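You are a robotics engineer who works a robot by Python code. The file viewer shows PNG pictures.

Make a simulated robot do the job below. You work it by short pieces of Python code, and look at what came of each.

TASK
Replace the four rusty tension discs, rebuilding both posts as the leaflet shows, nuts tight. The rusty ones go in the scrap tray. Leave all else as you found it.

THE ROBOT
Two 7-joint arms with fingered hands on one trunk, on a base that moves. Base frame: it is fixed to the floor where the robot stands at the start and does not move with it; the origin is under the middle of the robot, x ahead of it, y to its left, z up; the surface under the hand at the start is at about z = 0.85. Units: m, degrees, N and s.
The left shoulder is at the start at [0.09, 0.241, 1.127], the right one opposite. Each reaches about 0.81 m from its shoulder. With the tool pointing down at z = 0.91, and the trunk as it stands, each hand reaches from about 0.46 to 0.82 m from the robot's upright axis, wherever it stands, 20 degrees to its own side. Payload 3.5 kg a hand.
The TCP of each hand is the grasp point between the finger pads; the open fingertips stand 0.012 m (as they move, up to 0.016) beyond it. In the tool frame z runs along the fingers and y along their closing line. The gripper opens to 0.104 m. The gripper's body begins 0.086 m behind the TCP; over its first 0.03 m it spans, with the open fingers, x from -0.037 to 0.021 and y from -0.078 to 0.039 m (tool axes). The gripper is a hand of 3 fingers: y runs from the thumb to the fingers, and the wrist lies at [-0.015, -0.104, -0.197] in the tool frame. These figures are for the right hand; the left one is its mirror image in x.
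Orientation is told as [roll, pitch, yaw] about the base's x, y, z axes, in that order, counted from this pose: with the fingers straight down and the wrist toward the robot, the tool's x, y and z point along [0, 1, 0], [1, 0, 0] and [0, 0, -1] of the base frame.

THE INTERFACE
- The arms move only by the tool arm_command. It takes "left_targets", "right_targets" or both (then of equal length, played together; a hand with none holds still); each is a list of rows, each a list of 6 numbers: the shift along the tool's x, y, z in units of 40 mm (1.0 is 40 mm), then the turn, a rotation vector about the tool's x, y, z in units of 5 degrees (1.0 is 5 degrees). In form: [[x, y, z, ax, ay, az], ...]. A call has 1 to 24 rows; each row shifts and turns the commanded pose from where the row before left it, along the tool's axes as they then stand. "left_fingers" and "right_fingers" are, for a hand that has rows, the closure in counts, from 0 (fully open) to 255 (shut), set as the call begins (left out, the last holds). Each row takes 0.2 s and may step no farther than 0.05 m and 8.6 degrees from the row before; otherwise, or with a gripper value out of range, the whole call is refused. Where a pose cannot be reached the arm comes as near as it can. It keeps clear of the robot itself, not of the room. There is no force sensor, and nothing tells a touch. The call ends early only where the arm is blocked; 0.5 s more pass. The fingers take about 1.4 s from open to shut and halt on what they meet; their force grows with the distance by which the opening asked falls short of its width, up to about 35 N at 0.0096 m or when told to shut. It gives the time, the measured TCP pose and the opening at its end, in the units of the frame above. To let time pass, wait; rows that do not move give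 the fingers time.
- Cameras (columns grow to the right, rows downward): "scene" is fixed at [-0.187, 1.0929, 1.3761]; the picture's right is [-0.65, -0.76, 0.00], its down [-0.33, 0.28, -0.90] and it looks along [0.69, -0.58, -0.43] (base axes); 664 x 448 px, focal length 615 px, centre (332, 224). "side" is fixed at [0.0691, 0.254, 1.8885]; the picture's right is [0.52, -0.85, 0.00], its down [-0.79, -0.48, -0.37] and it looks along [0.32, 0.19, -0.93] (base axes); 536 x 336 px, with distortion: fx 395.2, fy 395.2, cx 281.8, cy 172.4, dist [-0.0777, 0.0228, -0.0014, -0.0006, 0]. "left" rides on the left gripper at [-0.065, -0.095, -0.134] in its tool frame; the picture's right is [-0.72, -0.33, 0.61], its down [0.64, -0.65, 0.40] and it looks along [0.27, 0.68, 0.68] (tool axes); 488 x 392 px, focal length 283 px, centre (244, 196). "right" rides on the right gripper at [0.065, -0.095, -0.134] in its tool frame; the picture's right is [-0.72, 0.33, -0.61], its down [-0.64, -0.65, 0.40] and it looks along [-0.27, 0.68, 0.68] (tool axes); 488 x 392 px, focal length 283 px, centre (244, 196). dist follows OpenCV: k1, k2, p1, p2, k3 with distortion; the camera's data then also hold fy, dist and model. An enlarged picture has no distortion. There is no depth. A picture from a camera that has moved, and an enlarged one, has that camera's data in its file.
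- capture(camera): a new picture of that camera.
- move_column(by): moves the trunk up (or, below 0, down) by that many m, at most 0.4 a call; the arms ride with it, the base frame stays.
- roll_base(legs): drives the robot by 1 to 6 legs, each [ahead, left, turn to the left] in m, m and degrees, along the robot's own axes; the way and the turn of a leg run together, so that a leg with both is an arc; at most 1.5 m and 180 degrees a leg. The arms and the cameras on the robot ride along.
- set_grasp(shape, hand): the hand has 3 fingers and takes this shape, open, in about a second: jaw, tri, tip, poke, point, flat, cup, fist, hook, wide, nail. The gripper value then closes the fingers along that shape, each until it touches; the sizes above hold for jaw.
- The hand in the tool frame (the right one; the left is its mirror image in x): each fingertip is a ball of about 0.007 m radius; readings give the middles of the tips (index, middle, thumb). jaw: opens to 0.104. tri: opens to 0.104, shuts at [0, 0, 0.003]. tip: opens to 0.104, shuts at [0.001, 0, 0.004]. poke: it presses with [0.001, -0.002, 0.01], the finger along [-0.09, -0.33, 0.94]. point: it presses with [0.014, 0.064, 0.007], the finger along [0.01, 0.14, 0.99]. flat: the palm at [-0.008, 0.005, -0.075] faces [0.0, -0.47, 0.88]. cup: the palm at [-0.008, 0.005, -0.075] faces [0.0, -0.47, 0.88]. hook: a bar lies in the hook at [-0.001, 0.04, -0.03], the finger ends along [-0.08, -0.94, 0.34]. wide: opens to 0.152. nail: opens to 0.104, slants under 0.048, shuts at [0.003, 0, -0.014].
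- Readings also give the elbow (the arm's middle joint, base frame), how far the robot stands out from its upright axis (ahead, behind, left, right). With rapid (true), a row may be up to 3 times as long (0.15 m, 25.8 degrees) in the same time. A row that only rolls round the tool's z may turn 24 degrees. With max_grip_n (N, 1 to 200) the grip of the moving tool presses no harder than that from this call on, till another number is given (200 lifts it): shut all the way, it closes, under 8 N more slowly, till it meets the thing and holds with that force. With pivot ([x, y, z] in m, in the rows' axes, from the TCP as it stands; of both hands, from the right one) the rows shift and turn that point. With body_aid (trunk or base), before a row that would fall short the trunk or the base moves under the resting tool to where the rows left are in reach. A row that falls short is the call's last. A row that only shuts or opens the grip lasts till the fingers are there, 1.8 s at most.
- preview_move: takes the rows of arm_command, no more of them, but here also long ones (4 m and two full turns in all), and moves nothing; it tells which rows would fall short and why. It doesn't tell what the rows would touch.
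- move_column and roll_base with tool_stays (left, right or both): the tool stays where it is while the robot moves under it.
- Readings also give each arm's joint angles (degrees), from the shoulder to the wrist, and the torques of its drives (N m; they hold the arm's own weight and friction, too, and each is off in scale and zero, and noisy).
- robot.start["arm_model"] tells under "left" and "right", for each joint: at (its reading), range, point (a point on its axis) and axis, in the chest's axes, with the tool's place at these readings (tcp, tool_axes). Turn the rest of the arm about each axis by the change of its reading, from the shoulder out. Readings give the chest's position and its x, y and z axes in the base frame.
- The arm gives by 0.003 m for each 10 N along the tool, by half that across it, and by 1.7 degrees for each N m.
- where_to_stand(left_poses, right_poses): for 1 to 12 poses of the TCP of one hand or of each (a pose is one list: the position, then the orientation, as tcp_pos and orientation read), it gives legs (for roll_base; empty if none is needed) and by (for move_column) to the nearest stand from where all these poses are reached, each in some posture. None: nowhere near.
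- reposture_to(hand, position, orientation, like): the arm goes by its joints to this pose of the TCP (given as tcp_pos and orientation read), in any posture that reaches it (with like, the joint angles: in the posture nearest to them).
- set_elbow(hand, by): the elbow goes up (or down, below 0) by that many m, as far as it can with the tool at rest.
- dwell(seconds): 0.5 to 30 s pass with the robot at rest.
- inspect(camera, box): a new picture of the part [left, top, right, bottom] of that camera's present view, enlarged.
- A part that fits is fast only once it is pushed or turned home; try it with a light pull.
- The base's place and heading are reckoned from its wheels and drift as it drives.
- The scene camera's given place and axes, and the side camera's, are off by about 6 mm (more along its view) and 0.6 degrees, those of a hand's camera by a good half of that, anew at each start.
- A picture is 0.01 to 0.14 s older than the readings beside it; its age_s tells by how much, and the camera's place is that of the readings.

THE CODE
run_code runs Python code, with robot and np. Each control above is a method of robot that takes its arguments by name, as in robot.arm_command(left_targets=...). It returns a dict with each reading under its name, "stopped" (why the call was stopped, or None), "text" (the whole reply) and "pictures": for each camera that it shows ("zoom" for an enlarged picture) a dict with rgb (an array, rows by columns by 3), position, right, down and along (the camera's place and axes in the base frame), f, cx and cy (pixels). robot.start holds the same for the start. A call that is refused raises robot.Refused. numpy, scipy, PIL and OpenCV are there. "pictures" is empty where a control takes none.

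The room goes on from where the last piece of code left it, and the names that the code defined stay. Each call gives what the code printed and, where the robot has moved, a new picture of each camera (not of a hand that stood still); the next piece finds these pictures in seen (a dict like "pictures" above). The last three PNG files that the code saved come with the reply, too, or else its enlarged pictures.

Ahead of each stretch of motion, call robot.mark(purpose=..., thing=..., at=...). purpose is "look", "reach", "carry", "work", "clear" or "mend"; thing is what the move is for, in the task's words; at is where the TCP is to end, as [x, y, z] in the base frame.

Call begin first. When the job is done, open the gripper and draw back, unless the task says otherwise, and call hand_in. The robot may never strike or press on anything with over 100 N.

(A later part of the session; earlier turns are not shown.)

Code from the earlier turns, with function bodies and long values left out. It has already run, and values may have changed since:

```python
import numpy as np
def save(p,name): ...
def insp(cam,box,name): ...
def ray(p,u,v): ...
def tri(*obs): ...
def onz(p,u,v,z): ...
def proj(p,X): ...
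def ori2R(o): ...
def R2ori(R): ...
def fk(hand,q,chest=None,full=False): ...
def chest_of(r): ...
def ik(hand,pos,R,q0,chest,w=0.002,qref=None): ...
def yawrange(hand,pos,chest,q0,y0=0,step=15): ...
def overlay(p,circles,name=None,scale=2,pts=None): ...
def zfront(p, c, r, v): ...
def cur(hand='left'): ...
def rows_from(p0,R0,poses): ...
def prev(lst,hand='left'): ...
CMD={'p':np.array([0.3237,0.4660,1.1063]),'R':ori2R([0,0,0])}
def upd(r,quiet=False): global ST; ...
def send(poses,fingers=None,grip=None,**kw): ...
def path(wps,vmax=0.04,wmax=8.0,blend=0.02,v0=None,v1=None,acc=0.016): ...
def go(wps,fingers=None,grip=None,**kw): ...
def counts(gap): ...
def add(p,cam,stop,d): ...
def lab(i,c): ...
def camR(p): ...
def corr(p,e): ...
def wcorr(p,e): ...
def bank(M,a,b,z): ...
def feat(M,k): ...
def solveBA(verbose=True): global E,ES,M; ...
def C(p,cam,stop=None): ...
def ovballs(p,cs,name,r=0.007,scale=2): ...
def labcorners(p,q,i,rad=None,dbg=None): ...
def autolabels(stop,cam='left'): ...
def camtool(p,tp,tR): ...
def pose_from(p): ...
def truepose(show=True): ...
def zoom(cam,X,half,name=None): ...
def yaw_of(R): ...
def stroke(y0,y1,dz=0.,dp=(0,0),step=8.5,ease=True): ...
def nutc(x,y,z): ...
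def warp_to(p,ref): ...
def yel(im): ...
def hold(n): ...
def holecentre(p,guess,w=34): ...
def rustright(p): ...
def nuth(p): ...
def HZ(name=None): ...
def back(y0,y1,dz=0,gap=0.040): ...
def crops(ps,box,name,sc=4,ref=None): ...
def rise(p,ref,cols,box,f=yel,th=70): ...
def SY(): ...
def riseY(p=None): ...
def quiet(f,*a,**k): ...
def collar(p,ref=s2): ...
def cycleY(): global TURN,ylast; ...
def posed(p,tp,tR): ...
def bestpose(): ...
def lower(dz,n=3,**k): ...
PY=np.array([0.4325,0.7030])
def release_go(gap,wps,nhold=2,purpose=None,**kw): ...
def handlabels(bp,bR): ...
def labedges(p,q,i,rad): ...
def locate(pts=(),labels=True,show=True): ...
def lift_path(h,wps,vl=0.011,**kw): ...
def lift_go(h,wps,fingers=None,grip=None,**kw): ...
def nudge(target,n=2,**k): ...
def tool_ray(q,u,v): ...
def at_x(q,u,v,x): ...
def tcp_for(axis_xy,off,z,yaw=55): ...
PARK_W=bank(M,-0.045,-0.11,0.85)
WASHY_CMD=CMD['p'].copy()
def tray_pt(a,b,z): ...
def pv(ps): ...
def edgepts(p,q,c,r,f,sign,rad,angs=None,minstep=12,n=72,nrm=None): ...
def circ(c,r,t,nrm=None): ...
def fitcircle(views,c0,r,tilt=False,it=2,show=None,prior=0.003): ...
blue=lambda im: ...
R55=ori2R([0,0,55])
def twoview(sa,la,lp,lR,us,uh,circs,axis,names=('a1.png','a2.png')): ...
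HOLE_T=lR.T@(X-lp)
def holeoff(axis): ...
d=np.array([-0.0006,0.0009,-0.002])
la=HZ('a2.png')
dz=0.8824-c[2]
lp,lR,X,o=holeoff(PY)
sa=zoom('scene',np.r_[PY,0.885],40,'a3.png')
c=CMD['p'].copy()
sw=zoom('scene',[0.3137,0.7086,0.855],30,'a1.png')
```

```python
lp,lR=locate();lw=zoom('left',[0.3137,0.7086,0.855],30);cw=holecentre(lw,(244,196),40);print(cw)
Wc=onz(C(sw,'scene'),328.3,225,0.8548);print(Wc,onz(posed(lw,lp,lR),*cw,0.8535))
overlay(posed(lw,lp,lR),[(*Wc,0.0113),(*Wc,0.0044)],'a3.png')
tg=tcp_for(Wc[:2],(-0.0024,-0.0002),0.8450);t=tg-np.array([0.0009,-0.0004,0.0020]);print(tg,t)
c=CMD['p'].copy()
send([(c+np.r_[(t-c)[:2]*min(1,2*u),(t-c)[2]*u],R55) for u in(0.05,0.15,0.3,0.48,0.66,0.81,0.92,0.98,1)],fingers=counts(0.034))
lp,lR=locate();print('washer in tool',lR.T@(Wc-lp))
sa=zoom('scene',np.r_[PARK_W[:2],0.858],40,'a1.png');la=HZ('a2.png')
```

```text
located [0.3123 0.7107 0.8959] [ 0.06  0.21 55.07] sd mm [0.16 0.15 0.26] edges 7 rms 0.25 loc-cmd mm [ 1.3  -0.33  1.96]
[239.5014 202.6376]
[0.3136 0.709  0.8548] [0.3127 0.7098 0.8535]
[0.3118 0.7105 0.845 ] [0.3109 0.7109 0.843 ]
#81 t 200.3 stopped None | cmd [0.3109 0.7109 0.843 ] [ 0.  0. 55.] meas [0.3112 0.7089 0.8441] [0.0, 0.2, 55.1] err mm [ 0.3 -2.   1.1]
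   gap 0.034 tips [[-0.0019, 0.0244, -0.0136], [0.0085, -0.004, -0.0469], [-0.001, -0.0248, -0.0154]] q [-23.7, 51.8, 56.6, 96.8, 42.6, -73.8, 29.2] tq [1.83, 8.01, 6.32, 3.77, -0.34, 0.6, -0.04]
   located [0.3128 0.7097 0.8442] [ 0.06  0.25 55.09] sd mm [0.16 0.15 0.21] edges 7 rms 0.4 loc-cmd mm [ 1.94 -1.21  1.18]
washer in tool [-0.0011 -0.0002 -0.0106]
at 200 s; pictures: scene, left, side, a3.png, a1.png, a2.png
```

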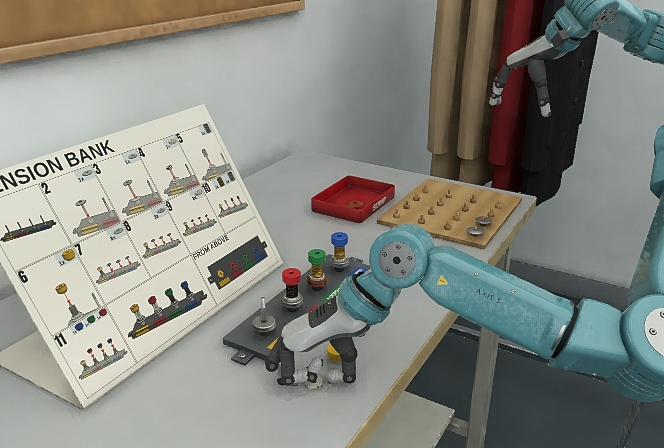

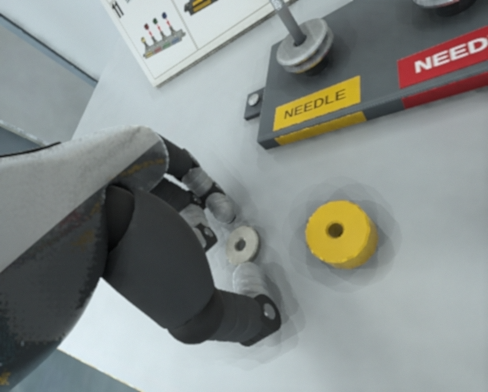

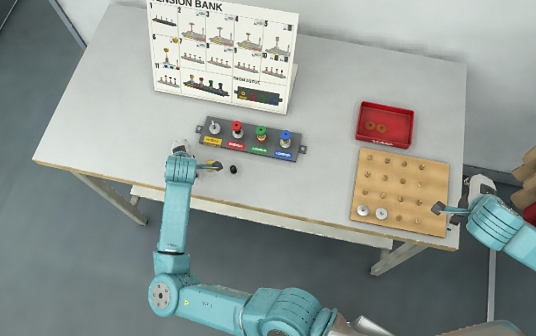

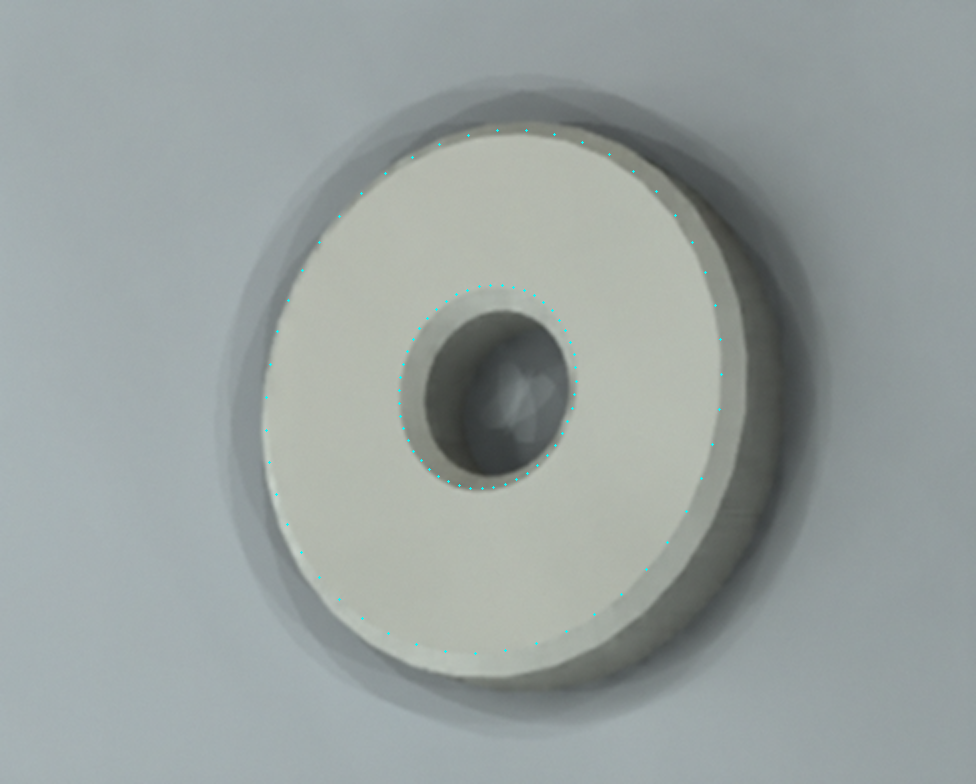

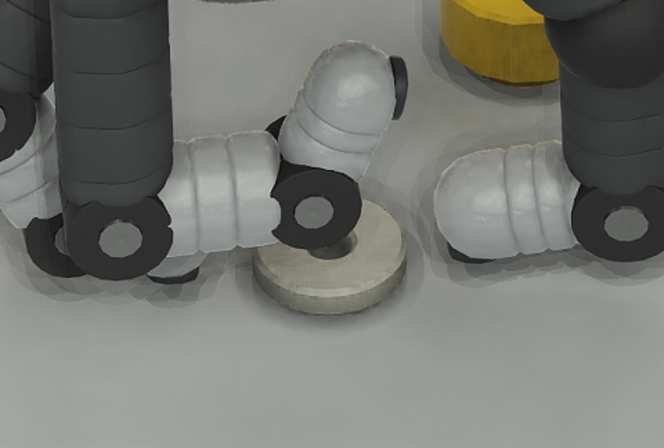

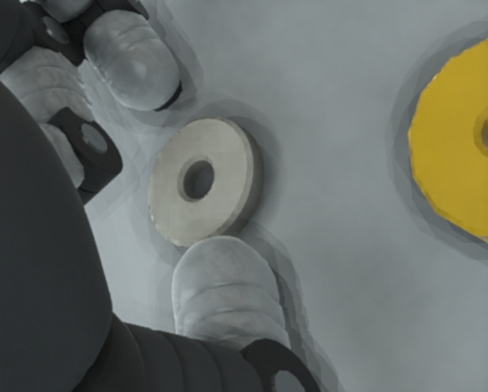

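```python
p=CMD['p']+[-0.0008,0.0006,0.0002]
send([(p,R55)]*7,fingers=255,grip=5)
robot.mark(purpose='carry',thing='washer of the yellow post',at=[0.4305,0.7047,0.877])
c=CMD['p'].copy()
send([(c+[0,0,z],R55) for z in(0.003,0.009)])
lp,lR=locate()
sa=zoom('scene',np.r_[PARK_W[:2],0.865],40,'a1.png');la=HZ('a2.png')
```

```text
#82 t 202.1 stopped None | cmd [0.3101 0.7115 0.8432] [ 0.  0. 55.] meas [0.3115 0.7109 0.8456] [0.0, 0.1, 55.1] err mm [ 1.4 -0.6  2.4]
   gap 0.0169 tips [[-0.003, 0.0154, -0.0133], [0.0087, -0.0042, -0.0551], [-0.0029, -0.0184, -0.0151]] q [-23.8, 51.8, 56.9, 96.8, 42.7, -73.9, 29.0] tq [0.36, 8.02, 6.39, 3.64, -0.22, 0.43, -0.09]
#83 t 202.9 stopped None | cmd [0.3101 0.7115 0.8522] [ 0.  0. 55.] meas [0.3111 0.7107 0.8544] [0.0, 0.2, 55.1] err mm [ 1.  -0.8  2.2]
   gap 0.0168 tips [[-0.003, 0.0154, -0.0133], [0.0085, -0.003, -0.0574], [-0.0029, -0.0179, -0.0144]] q [-23.9, 52.3, 58.2, 97.2, 43.2, -75.1, 28.7] tq [0.92, 8.98, 6.79, 4.42, -0.22, 0.48, -0.04]
   located [0.3112 0.7111 0.8535] [ 0.05  0.23 55.05] sd mm [0.16 0.15 0.22] edges 7 rms 0.38 loc-cmd mm [ 1.15 -0.47  1.25]
at 203 s; pictures: scene, left, side, a1.png, a2.png
```

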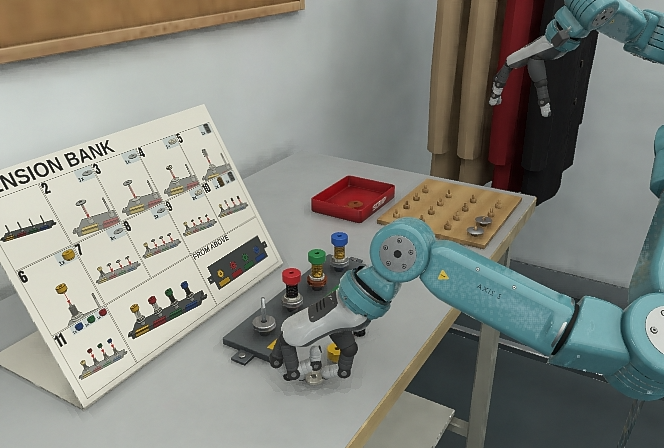

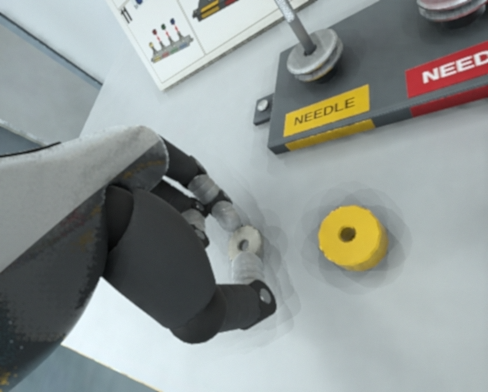

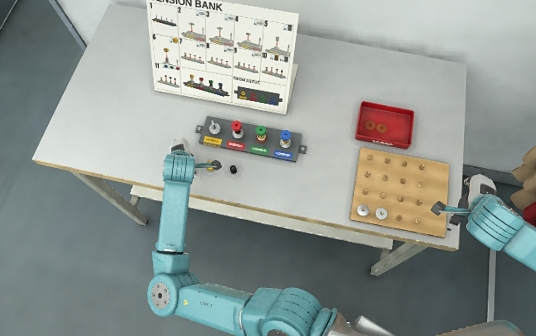

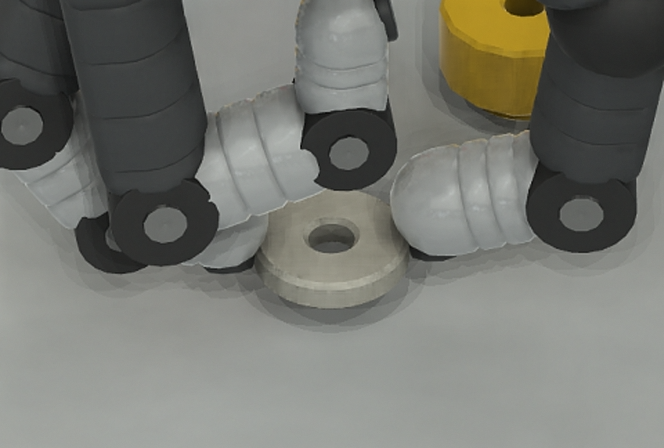

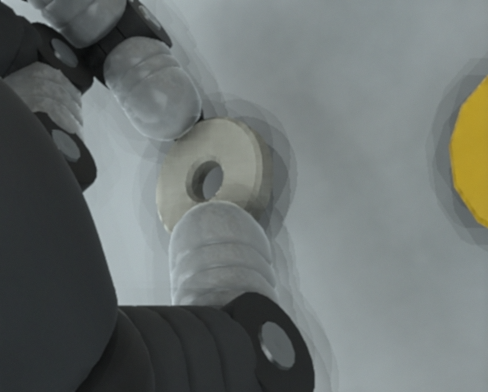

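```python
X,e=tri((C(sa,'scene'),332.5,235),(posed(la,lp,lR),205,180));HOLE_T=lR.T@(X-lp);print(X,e,HOLE_T)
BIAS=np.array([0.0011,-0.0008,0.0022])
c=CMD['p'].copy();t=tcp_for(PY,HOLE_T[:2],0.9195)-BIAS
ps=path([([c[0]+0.005,c[1],0.945],55,0.045),(t+[0,0,0.028],55,0.022),(t+[0,0,0.005],55)],vmax=0.03,v1=0.005,v0=0.006)+[(t+[0,0,z],R55) for z in(0.0015,0)]
print(len(ps));send(ps)
lp,lR,X,o=holeoff(PY)
sa=zoom('scene',np.r_[PY,0.921],32);la=HZ()
cc=[(X[0],X[1],X[2],0.0044),(X[0],X[1],X[2],0.0113),(*PY,0.9205,0.002,(255,0,255))]
overlay(C(sa,'scene'),cc,'a1.png');overlay(posed(la,lp,lR),cc,'a2.png')
```

```text
[0.3125 0.709  0.8631] [0.00012458305415901928, 0.00012458305415916342] [-0.0022 -0.001  -0.0097]
11
#84 t 205.6 stopped None | cmd [0.4302 0.7059 0.9173] [ 0.  0. 55.] meas [0.4299 0.7053 0.9198] [0.0, 0.2, 55.1] err mm [-0.3 -0.6  2.5]
   gap 0.0168 tips [[-0.003, 0.0154, -0.0133], [0.0085, -0.003, -0.0574], [-0.0033, -0.017, -0.0161]] q [-18.4, 80.8, 38.1, 83.2, 55.5, -70.1, 45.7] tq [6.1, 10.27, 7.34, 1.08, -0.35, 0.46, -0.1]
   located [0.4313 0.705  0.9194] [-0.04  0.23 55.07] sd mm [0.1  0.1  0.21] edges 7 rms 0.21 loc-cmd mm [ 1.11 -0.94  2.15]
   hole [0.4325 0.7029 0.9291] off mm [ 0.03 -0.1 ]
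at 206 s; pictures: scene, left, side, a1.png, a2.png
```

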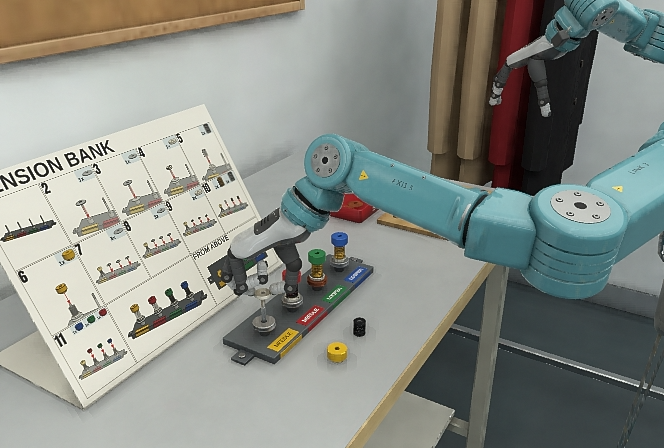

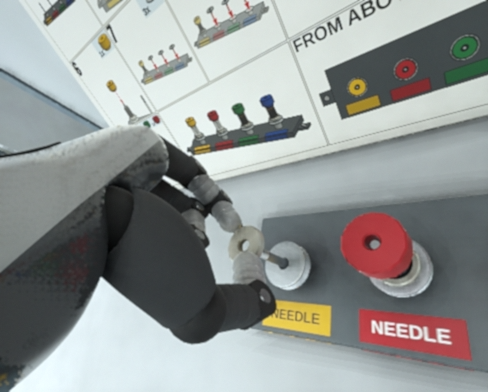

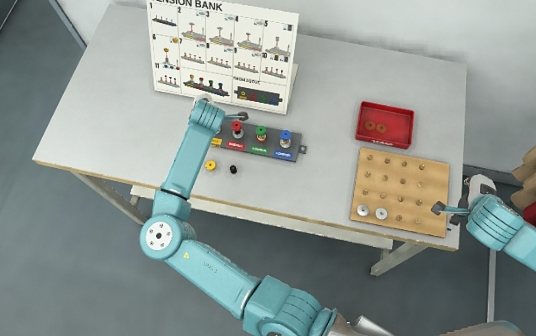

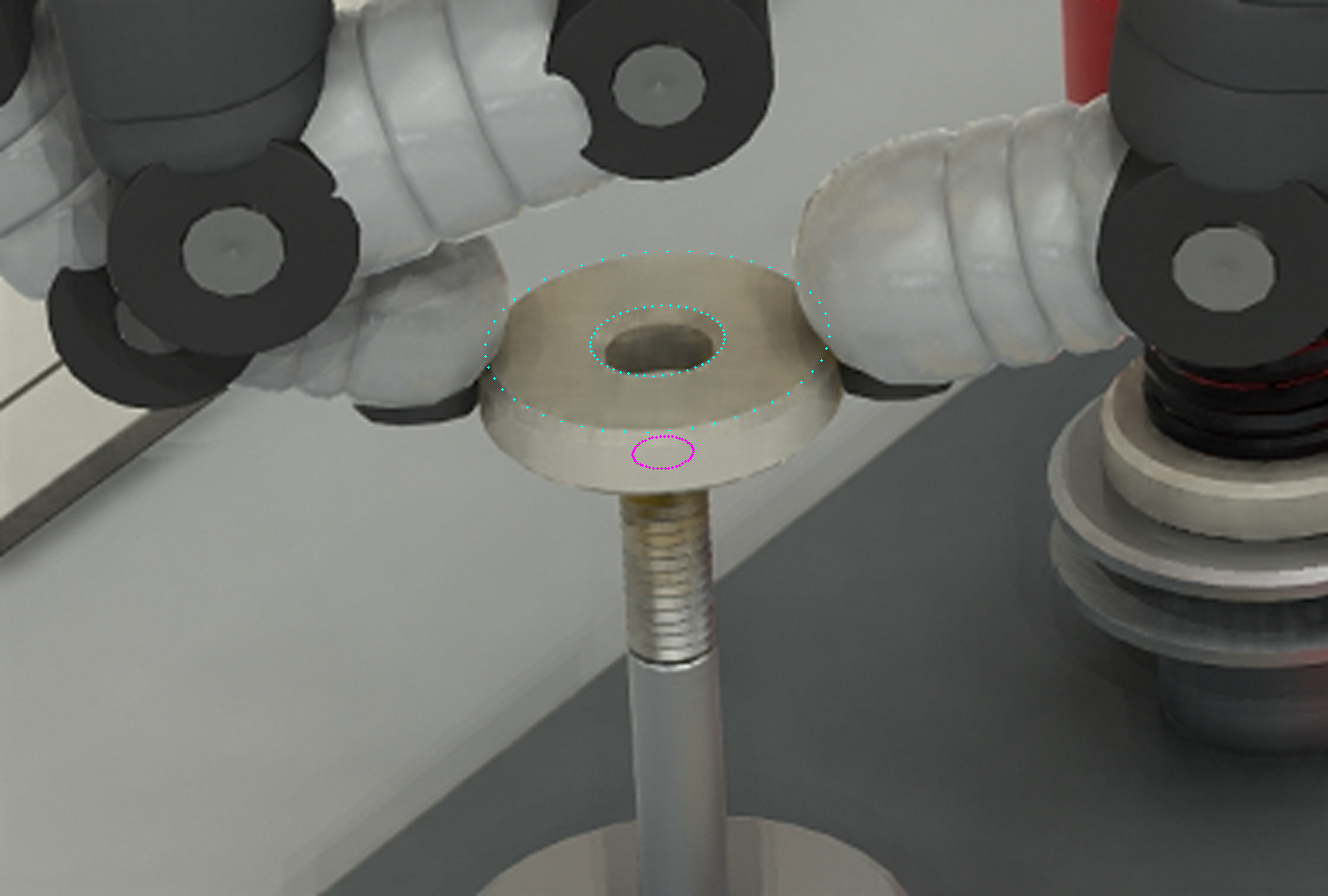

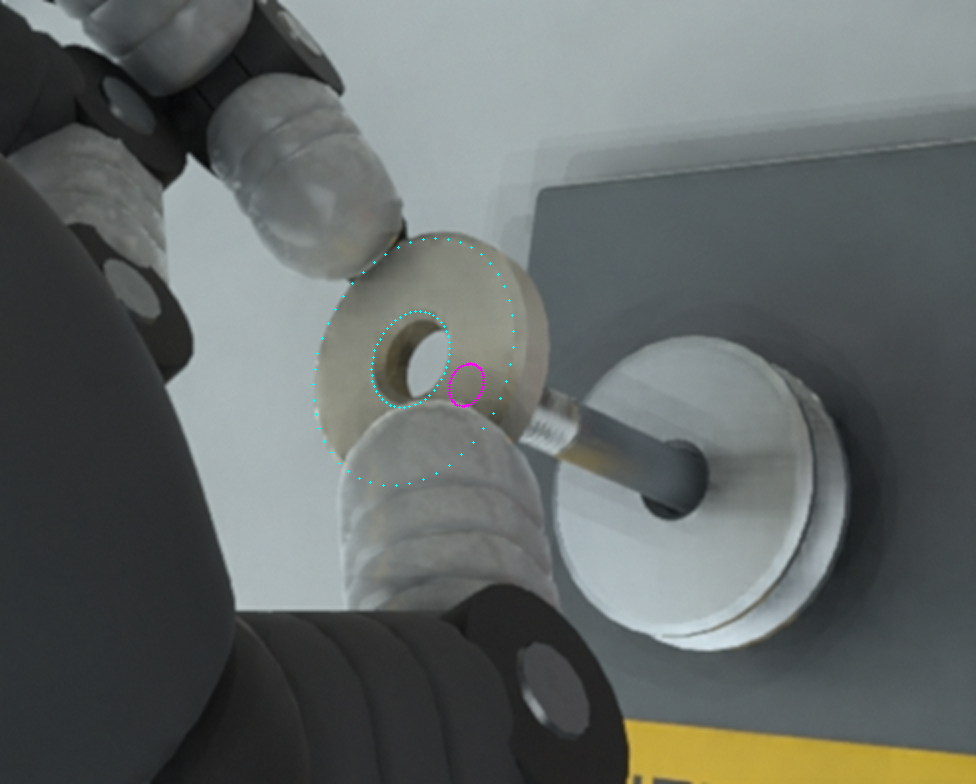

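```python
c=CMD['p'].copy()
send([(c+np.r_[0,0,z],R55) for z in(-0.002,-0.005,-0.008,-0.012,-0.016)])
lp,lR,X,o=holeoff(PY)
sa=zoom('scene',np.r_[PY,0.912],32,'a1.png');la=HZ('a2.png')
```

```text
#85 t 207.0 stopped None | cmd [0.4302 0.7059 0.9013] [ 0.  0. 55.] meas [0.4313 0.7044 0.9039] [0.0, 0.1, 55.1] err mm [ 1.1 -1.5  2.6]
   gap 0.0168 tips [[-0.003, 0.0154, -0.0133], [0.0085, -0.003, -0.0574], [-0.0033, -0.017, -0.0161]] q [-18.8, 80.4, 35.7, 83.0, 55.1, -67.5, 47.0] tq [5.46, 9.11, 7.56, 1.05, -0.42, 0.36, -0.13]
   located [0.4315 0.705  0.903 ] [-0.02  0.13 55.06] sd mm [0.08 0.08 0.2 ] edges 7 rms 0.33 loc-cmd mm [ 1.32 -0.89  1.72]
   hole [0.4327 0.7029 0.9127] off mm [ 0.23 -0.06]
at 207 s; pictures: scene, left, side, a1.png, a2.png
```

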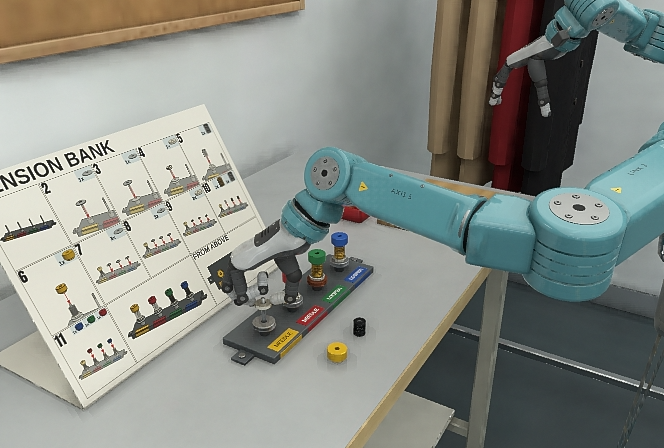

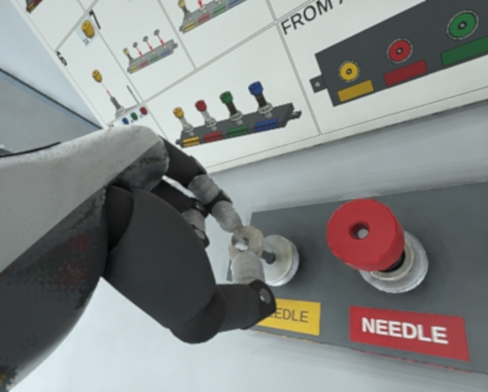

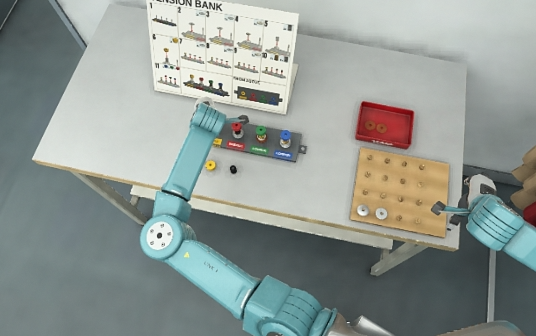

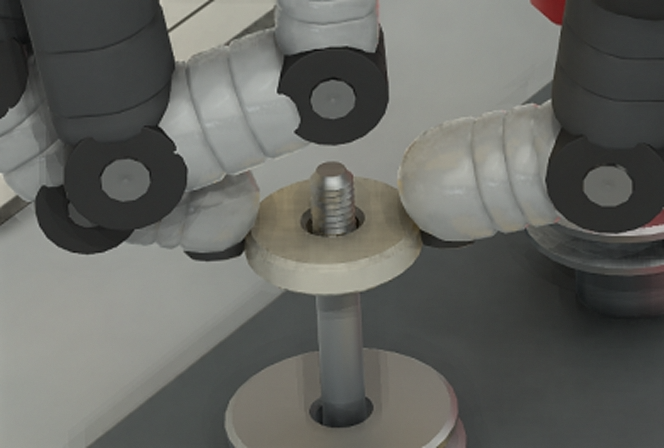

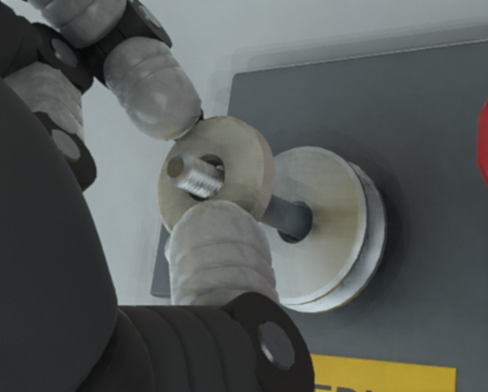

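```python
c=CMD['p'].copy();dz=0.8772-0.0019-c[2]
send([(c+np.array([-0.0003*u,0.0002*u,dz*u]),R55) for u in(0.15,0.42,0.7,0.9,1)])
lp,lR,X,o=holeoff(PY);sa=zoom('scene',np.r_[PY,0.89],40,'a3.png')
assert X[2]<0.8885
robot.mark(purpose='clear',thing='washer of the yellow post',at=[float(v) for v in lp])
send(hold(1),fingers=counts(0.034))
robot.mark(purpose='reach',thing='spring of the yellow post',at=[0.3584,0.5893,0.868])
c=CMD['p'].copy();SP=np.array([0.3584,0.5893])
lift_go(0.042,[(c+[0,0,0.065],55,0.02),([0.363,0.603,0.945],55,0.035),(np.r_[SP-[0.0012,-0.0012],0.903],55)],vmax=0.04,vl=0.012)
upd(robot.set_grasp(shape='tri',hand='left'))
lp,lR=locate()
sw=zoom('scene',np.r_[SP,0.865],30);lw=zoom('left',np.r_[SP,0.865],35)
cc=[(*SP,0.8722,0.0088),(*SP,0.8722,0.004),(*SP,0.8505,0.0088)]
overlay(C(sw,'scene'),cc,'a1.png');overlay(posed(lw,lp,lR),cc,'a2.png')
```

```text
#86 t 208.5 stopped None | cmd [0.4299 0.7061 0.8753] [ 0.  0. 55.] meas [0.4308 0.7065 0.8786] [0.0, 0.1, 55.0] err mm [0.9 0.4 3.3]
   gap 0.0163 tips [[-0.0035, 0.016, -0.0134], [0.0085, -0.003, -0.0574], [-0.0034, -0.0183, -0.014]] q [-23.8, 81.2, 34.9, 82.3, 55.8, -62.4, 49.5] tq [5.5, 8.3, 7.49, -0.19, -0.7, 0.31, -0.15]
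   located [0.4311 0.7062 0.8776] [ 0.05  0.11 54.99] sd mm [0.05 0.06 0.16] edges 7 rms 0.23 loc-cmd mm [1.17 0.08 2.34]
   hole [0.4323 0.7041 0.8873] off mm [-0.21  1.09]
#87 t 209.8 stopped None | cmd [0.4299 0.7061 0.8753] [ 0.  0. 55.] meas [0.4305 0.707  0.8782] [-0.1, 0.2, 55.1] err mm [0.6 0.9 2.9]
   gap 0.0345 tips [[-0.0021, 0.0235, -0.0148], [0.0092, -0.0036, -0.0477], [-0.002, -0.0251, -0.0144]] q [-23.7, 81.2, 34.9, 82.2, 55.9, -62.3, 49.5] tq [5.28, 9.11, 7.29, 0.67, -0.34, 0.4, -0.09]
rows 12
#88 t 212.5 stopped None | cmd [0.3572 0.5905 0.903 ] [ 0.  0. 55.] meas [0.3584 0.5906 0.9065] [-0.1, 0.2, 55.1] err mm [1.2 0.1 3.5]
   gap 0.0346 tips [[-0.0021, 0.0235, -0.0148], [0.0092, -0.0036, -0.0477], [-0.002, -0.0251, -0.0144]] q [-24.3, 58.9, 52.4, 120.8, 42.1, -92.0, 53.6] tq [2.3, 7.16, 6.42, 2.49, -0.5, 0.46, -0.06]
#89 t 213.4 stopped None | cmd [0.3572 0.5905 0.903 ] [ 0.  0. 55.] meas [0.3585 0.5905 0.9064] [-0.1, 0.3, 55.1] err mm [1.3 0.  3.4]
   gap 0.094 tips [[-0.0081, 0.0559, 0.0042], [0.0083, 0.055, 0.0043], [-0.0018, -0.0578, 0.002]] q [-24.3, 58.9, 52.5, 120.8, 42.2, -92.0, 53.6] tq [2.55, 7.44, 6.31, 2.53, -0.49, 0.42, -0.07]
   located [0.3593 0.5897 0.9058] [-0.05  0.24 55.03] sd mm [0.11 0.12 0.17] edges 9 rms 0.37 loc-cmd mm [ 2.07 -0.84  2.84]
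at 214 s; pictures: scene, left, side, a3.png, a1.png, a2.png
```

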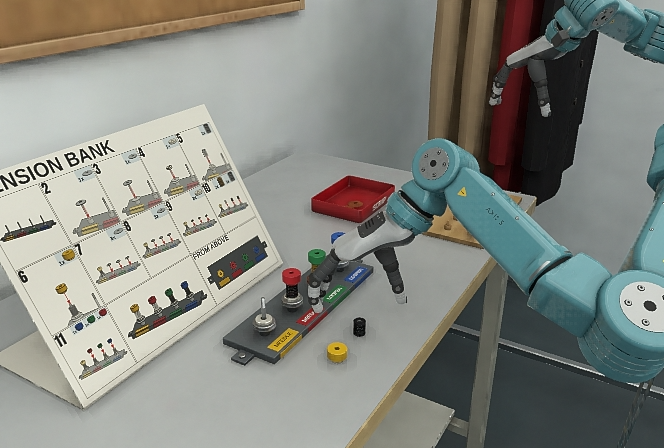

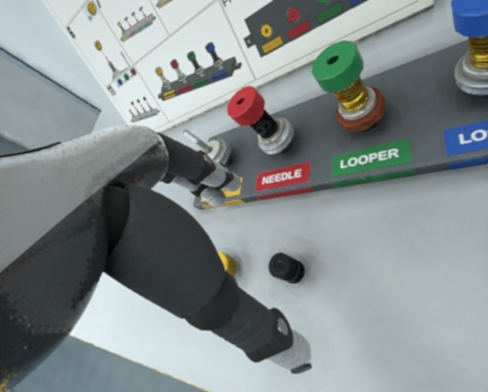

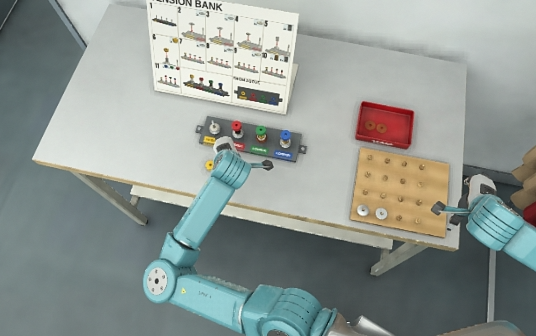

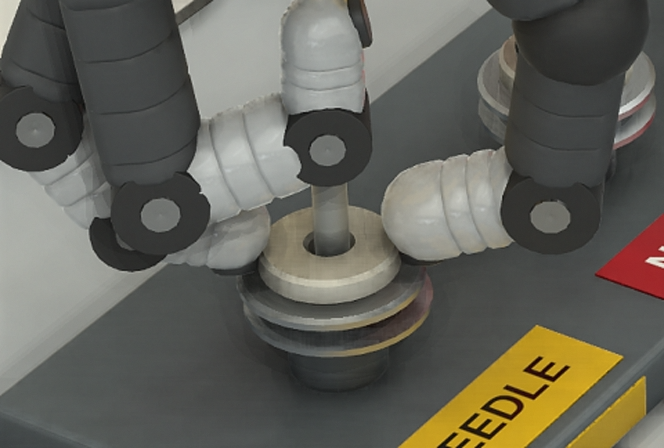

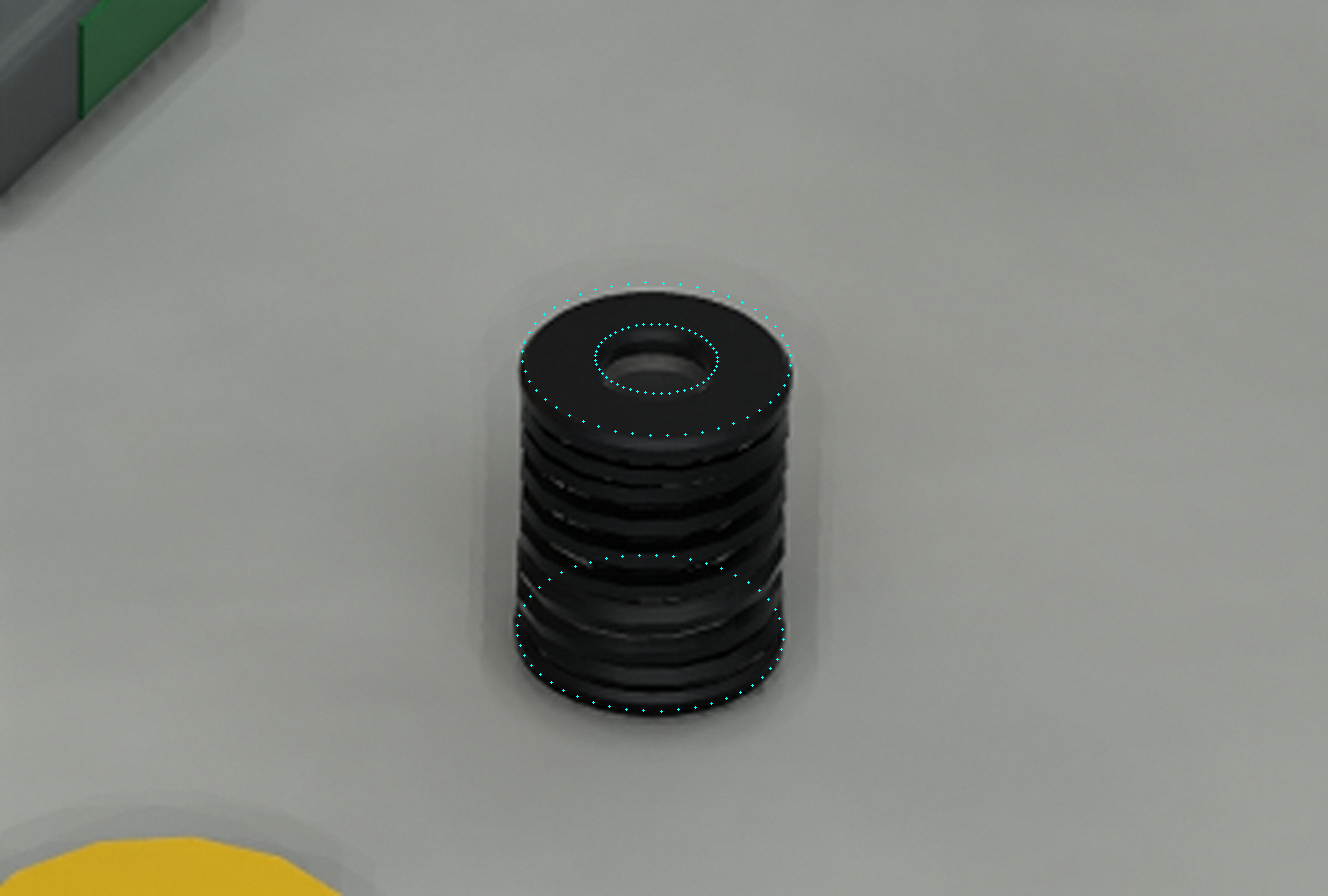

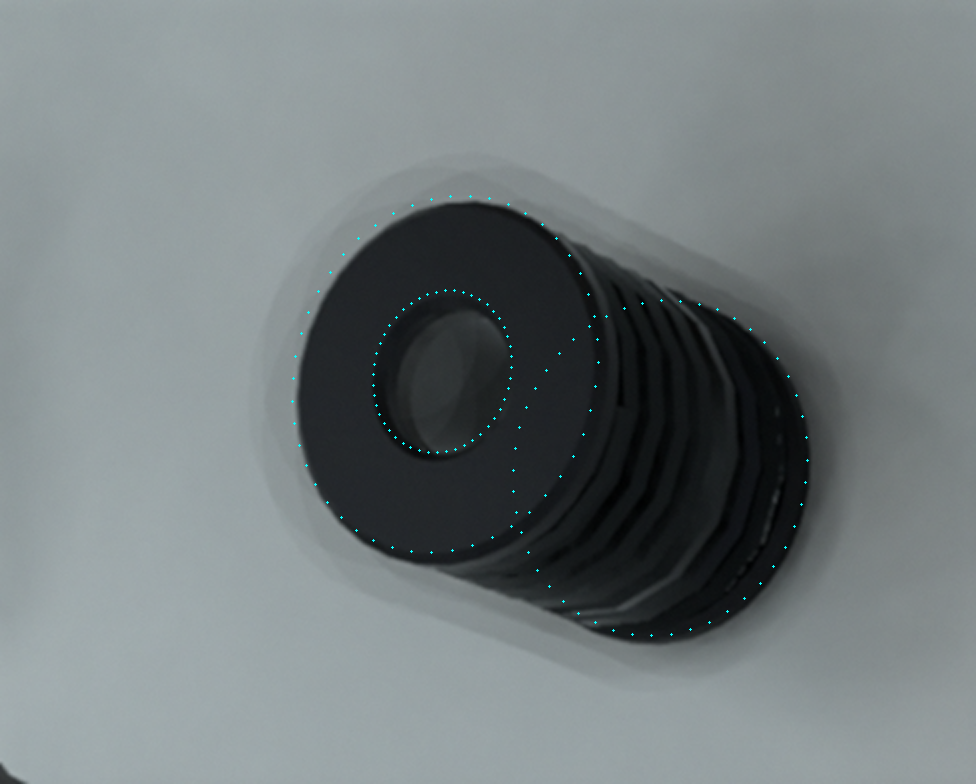

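```python
SP=np.array([0.3582,0.5893]);tg=tcp_for(SP,(-0.0002,0.0006),0.868);t=tg-np.array([0.0016,-0.0011,0.0022]);c=CMD['p'].copy()
send([(c+(t-c)*u,R55) for u in(0.04,0.12,0.26,0.44,0.63,0.8,0.92,0.98,1)],fingers=counts(0.030))
lp,lR=locate();print('spring top in tool',lR.T@(np.r_[SP,0.872]-lp))
```

```text
#90 t 216.0 stopped None | cmd [0.3561 0.59   0.8658] [ 0.  0. 55.] meas [0.3573 0.5894 0.8694] [-0.1, 0.3, 55.1] err mm [ 1.2 -0.6  3.6]
   gap 0.0306 tips [[-0.0088, 0.0225, 0.0041], [0.0092, 0.022, 0.0035], [-0.0005, -0.0224, 0.003]] q [-26.5, 56.8, 48.1, 120.1, 38.6, -86.2, 55.4] tq [1.91, 6.37, 6.73, 2.85, -0.47, 0.39, -0.08]
   located [0.3587 0.5889 0.8681] [ 0.    0.27 55.03] sd mm [0.09 0.1  0.15] edges 9 rms 0.39 loc-cmd mm [ 2.56 -1.1   2.3 ]
spring top in tool [ 0.0006  0.     -0.0039]
at 216 s; pictures: scene, left, side, 515_zoom.png, 516_zoom.png, 517_zoom.png
```

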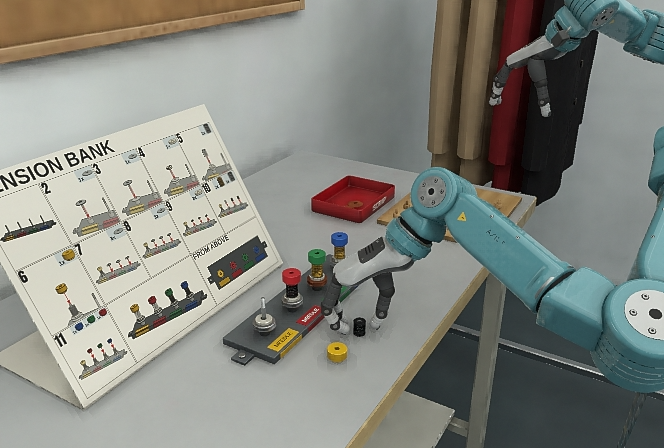

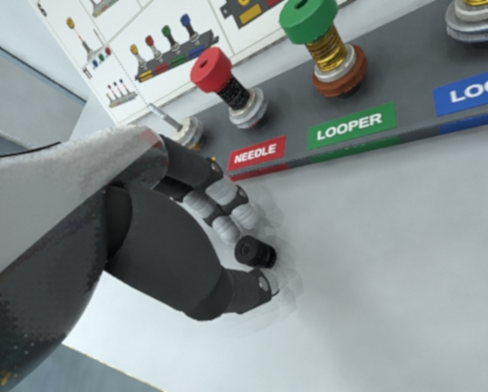

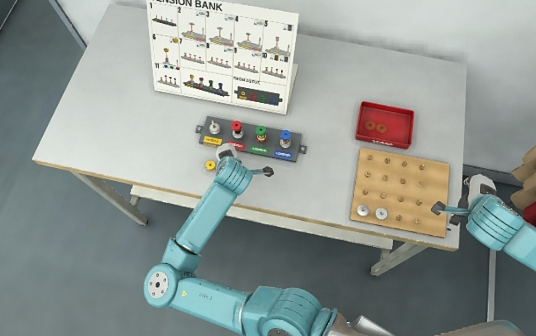

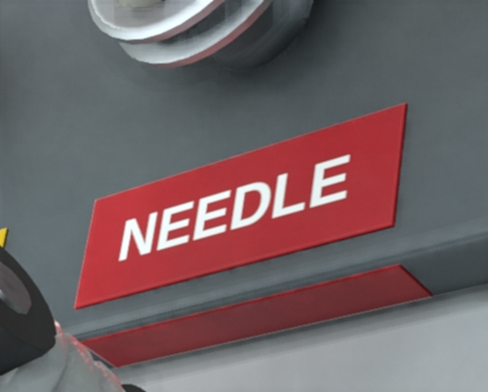

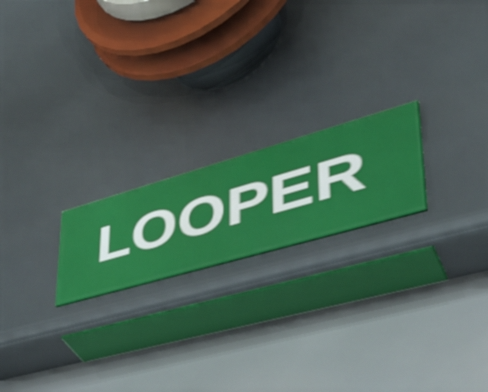

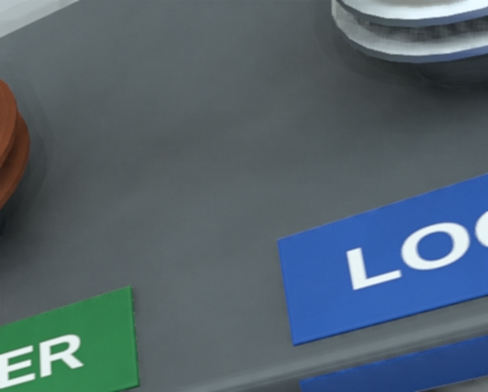

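```python
send(hold(1),fingers=counts(0.010),grip=6)
sa=zoom('scene',np.r_[SP,0.865],40,'a3.png')
robot.mark(purpose='carry',thing='spring of the yellow post',at=[0.4325,0.703,0.9045])
c=CMD['p'].copy();t=tcp_for(PY,(0,0.0008),0.942)-BIAS
ps=path([([c[0],c[1]+0.005,0.975],55,0.05),(t+[0,0,0.03],55,0.024),(t+[0,0,0.005],55)],vmax=0.032,v1=0.005,v0=0.003)+[(t+[0,0,z],R55) for z in(0.0015,0)]
print(len(ps));send(ps)
lp,lR=locate()
sa=zoom('scene',np.r_[PY,0.928],32,'a1.png');la=HZ('a2.png')
```

```text
#91 t 217.2 stopped None | cmd [0.3561 0.59   0.8658] [ 0.  0. 55.] meas [0.3573 0.5894 0.8695] [-0.1, 0.3, 55.1] err mm [ 1.2 -0.6  3.7]
   gap 0.0127 tips [[-0.0089, 0.0128, 0.0042], [0.0082, 0.0121, 0.0036], [-0.0006, -0.0142, 0.0024]] q [-26.5, 56.8, 48.1, 120.1, 38.6, -86.2, 55.4] tq [2.15, 7.1, 6.82, 3.09, -0.48, 0.37, -0.07]
12
#92 t 219.9 stopped None | cmd [0.4309 0.7031 0.9398] [ 0.  0. 55.] meas [0.4318 0.7016 0.9439] [-0.1, 0.2, 55.1] err mm [ 0.9 -1.5  4.1]
   gap 0.0128 tips [[-0.0079, 0.013, 0.0038], [0.0082, 0.0121, 0.0036], [-0.0006, -0.0142, 0.0024]] q [-21.1, 82.3, 43.6, 83.7, 56.8, -73.1, 45.0] tq [5.17, 10.11, 7.41, 0.74, -0.32, 0.52, -0.01]
   located [0.433  0.7022 0.9429] [-0.05  0.17 55.06] sd mm [0.13 0.12 0.18] edges 8 rms 0.28 loc-cmd mm [ 2.07 -0.91  3.05]
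at 220 s; pictures: scene, left, side, a3.png, a1.png, a2.png
```

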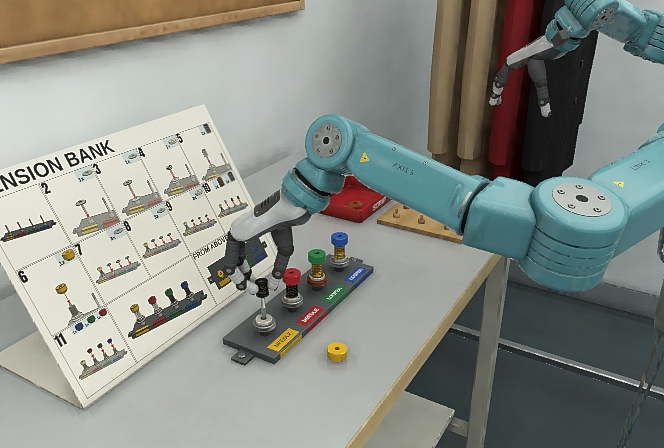

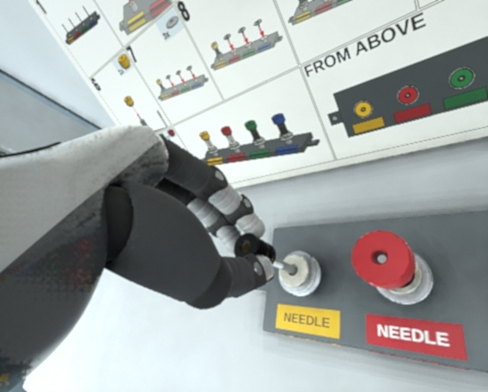

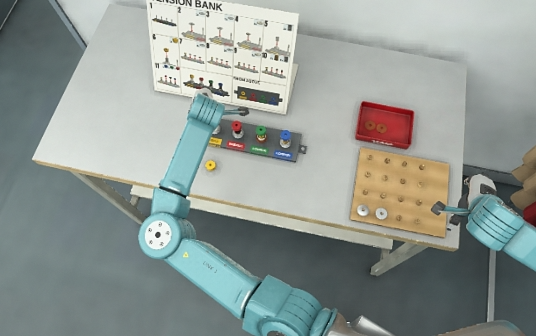

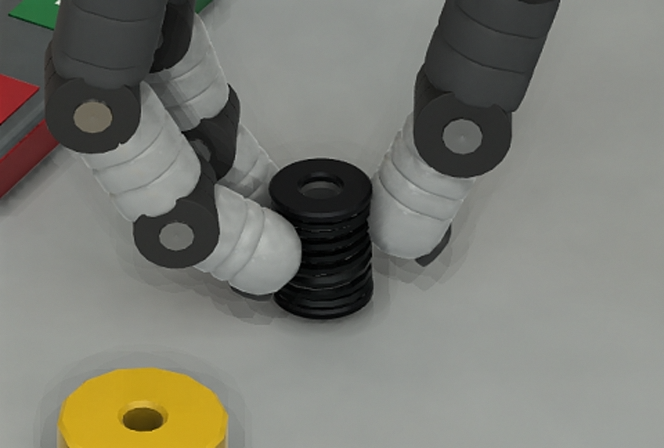

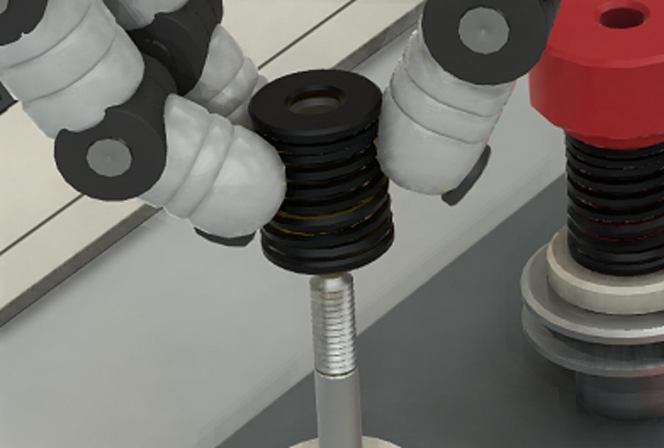

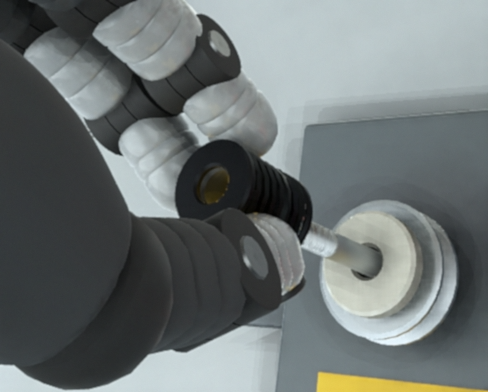

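```python
X=twoview(sa,la,lp,lR,(315.5,99.5),(211.5,183),[(0,0.004),(-0.0005,0.009),(-0.0214,0.009)],PY)
dark=lambda im:-im.mean(2)
cs=C(sa,'scene');ch=posed(la,lp,lR)
cb,_=fitcircle([dict(p=sa,q=cs,f=dark,sign=1,rad=9,angs=np.r_[np.arange(65,135,5),np.arange(165,235,5)],minstep=25),dict(p=la,q=ch,f=dark,sign=1,rad=7,angs=np.r_[np.arange(5,75,5),np.arange(110,125,5)],minstep=25)],X-[0,0,0.0212],0.009,show=['a3.png','a4.png'],prior=0.001)
print('bottom off',(cb[:2]-PY)*1000,'lean',(X-cb)*1000)
```

```text
centre [0.434  0.7031 0.947 ] miss mm 0.42 tool [-0.33  1.3  -4.12] off axis mm [1.52 0.12]
   circle [0.4331 0.703  0.9255] tilt deg [0. 0.] pts [28, 4] med res 0.36
bottom off [0.6213 0.0307] lean [ 0.9032  0.0927 21.4989]
at 220 s; pictures: a2.png, a3.png, a4.png
```

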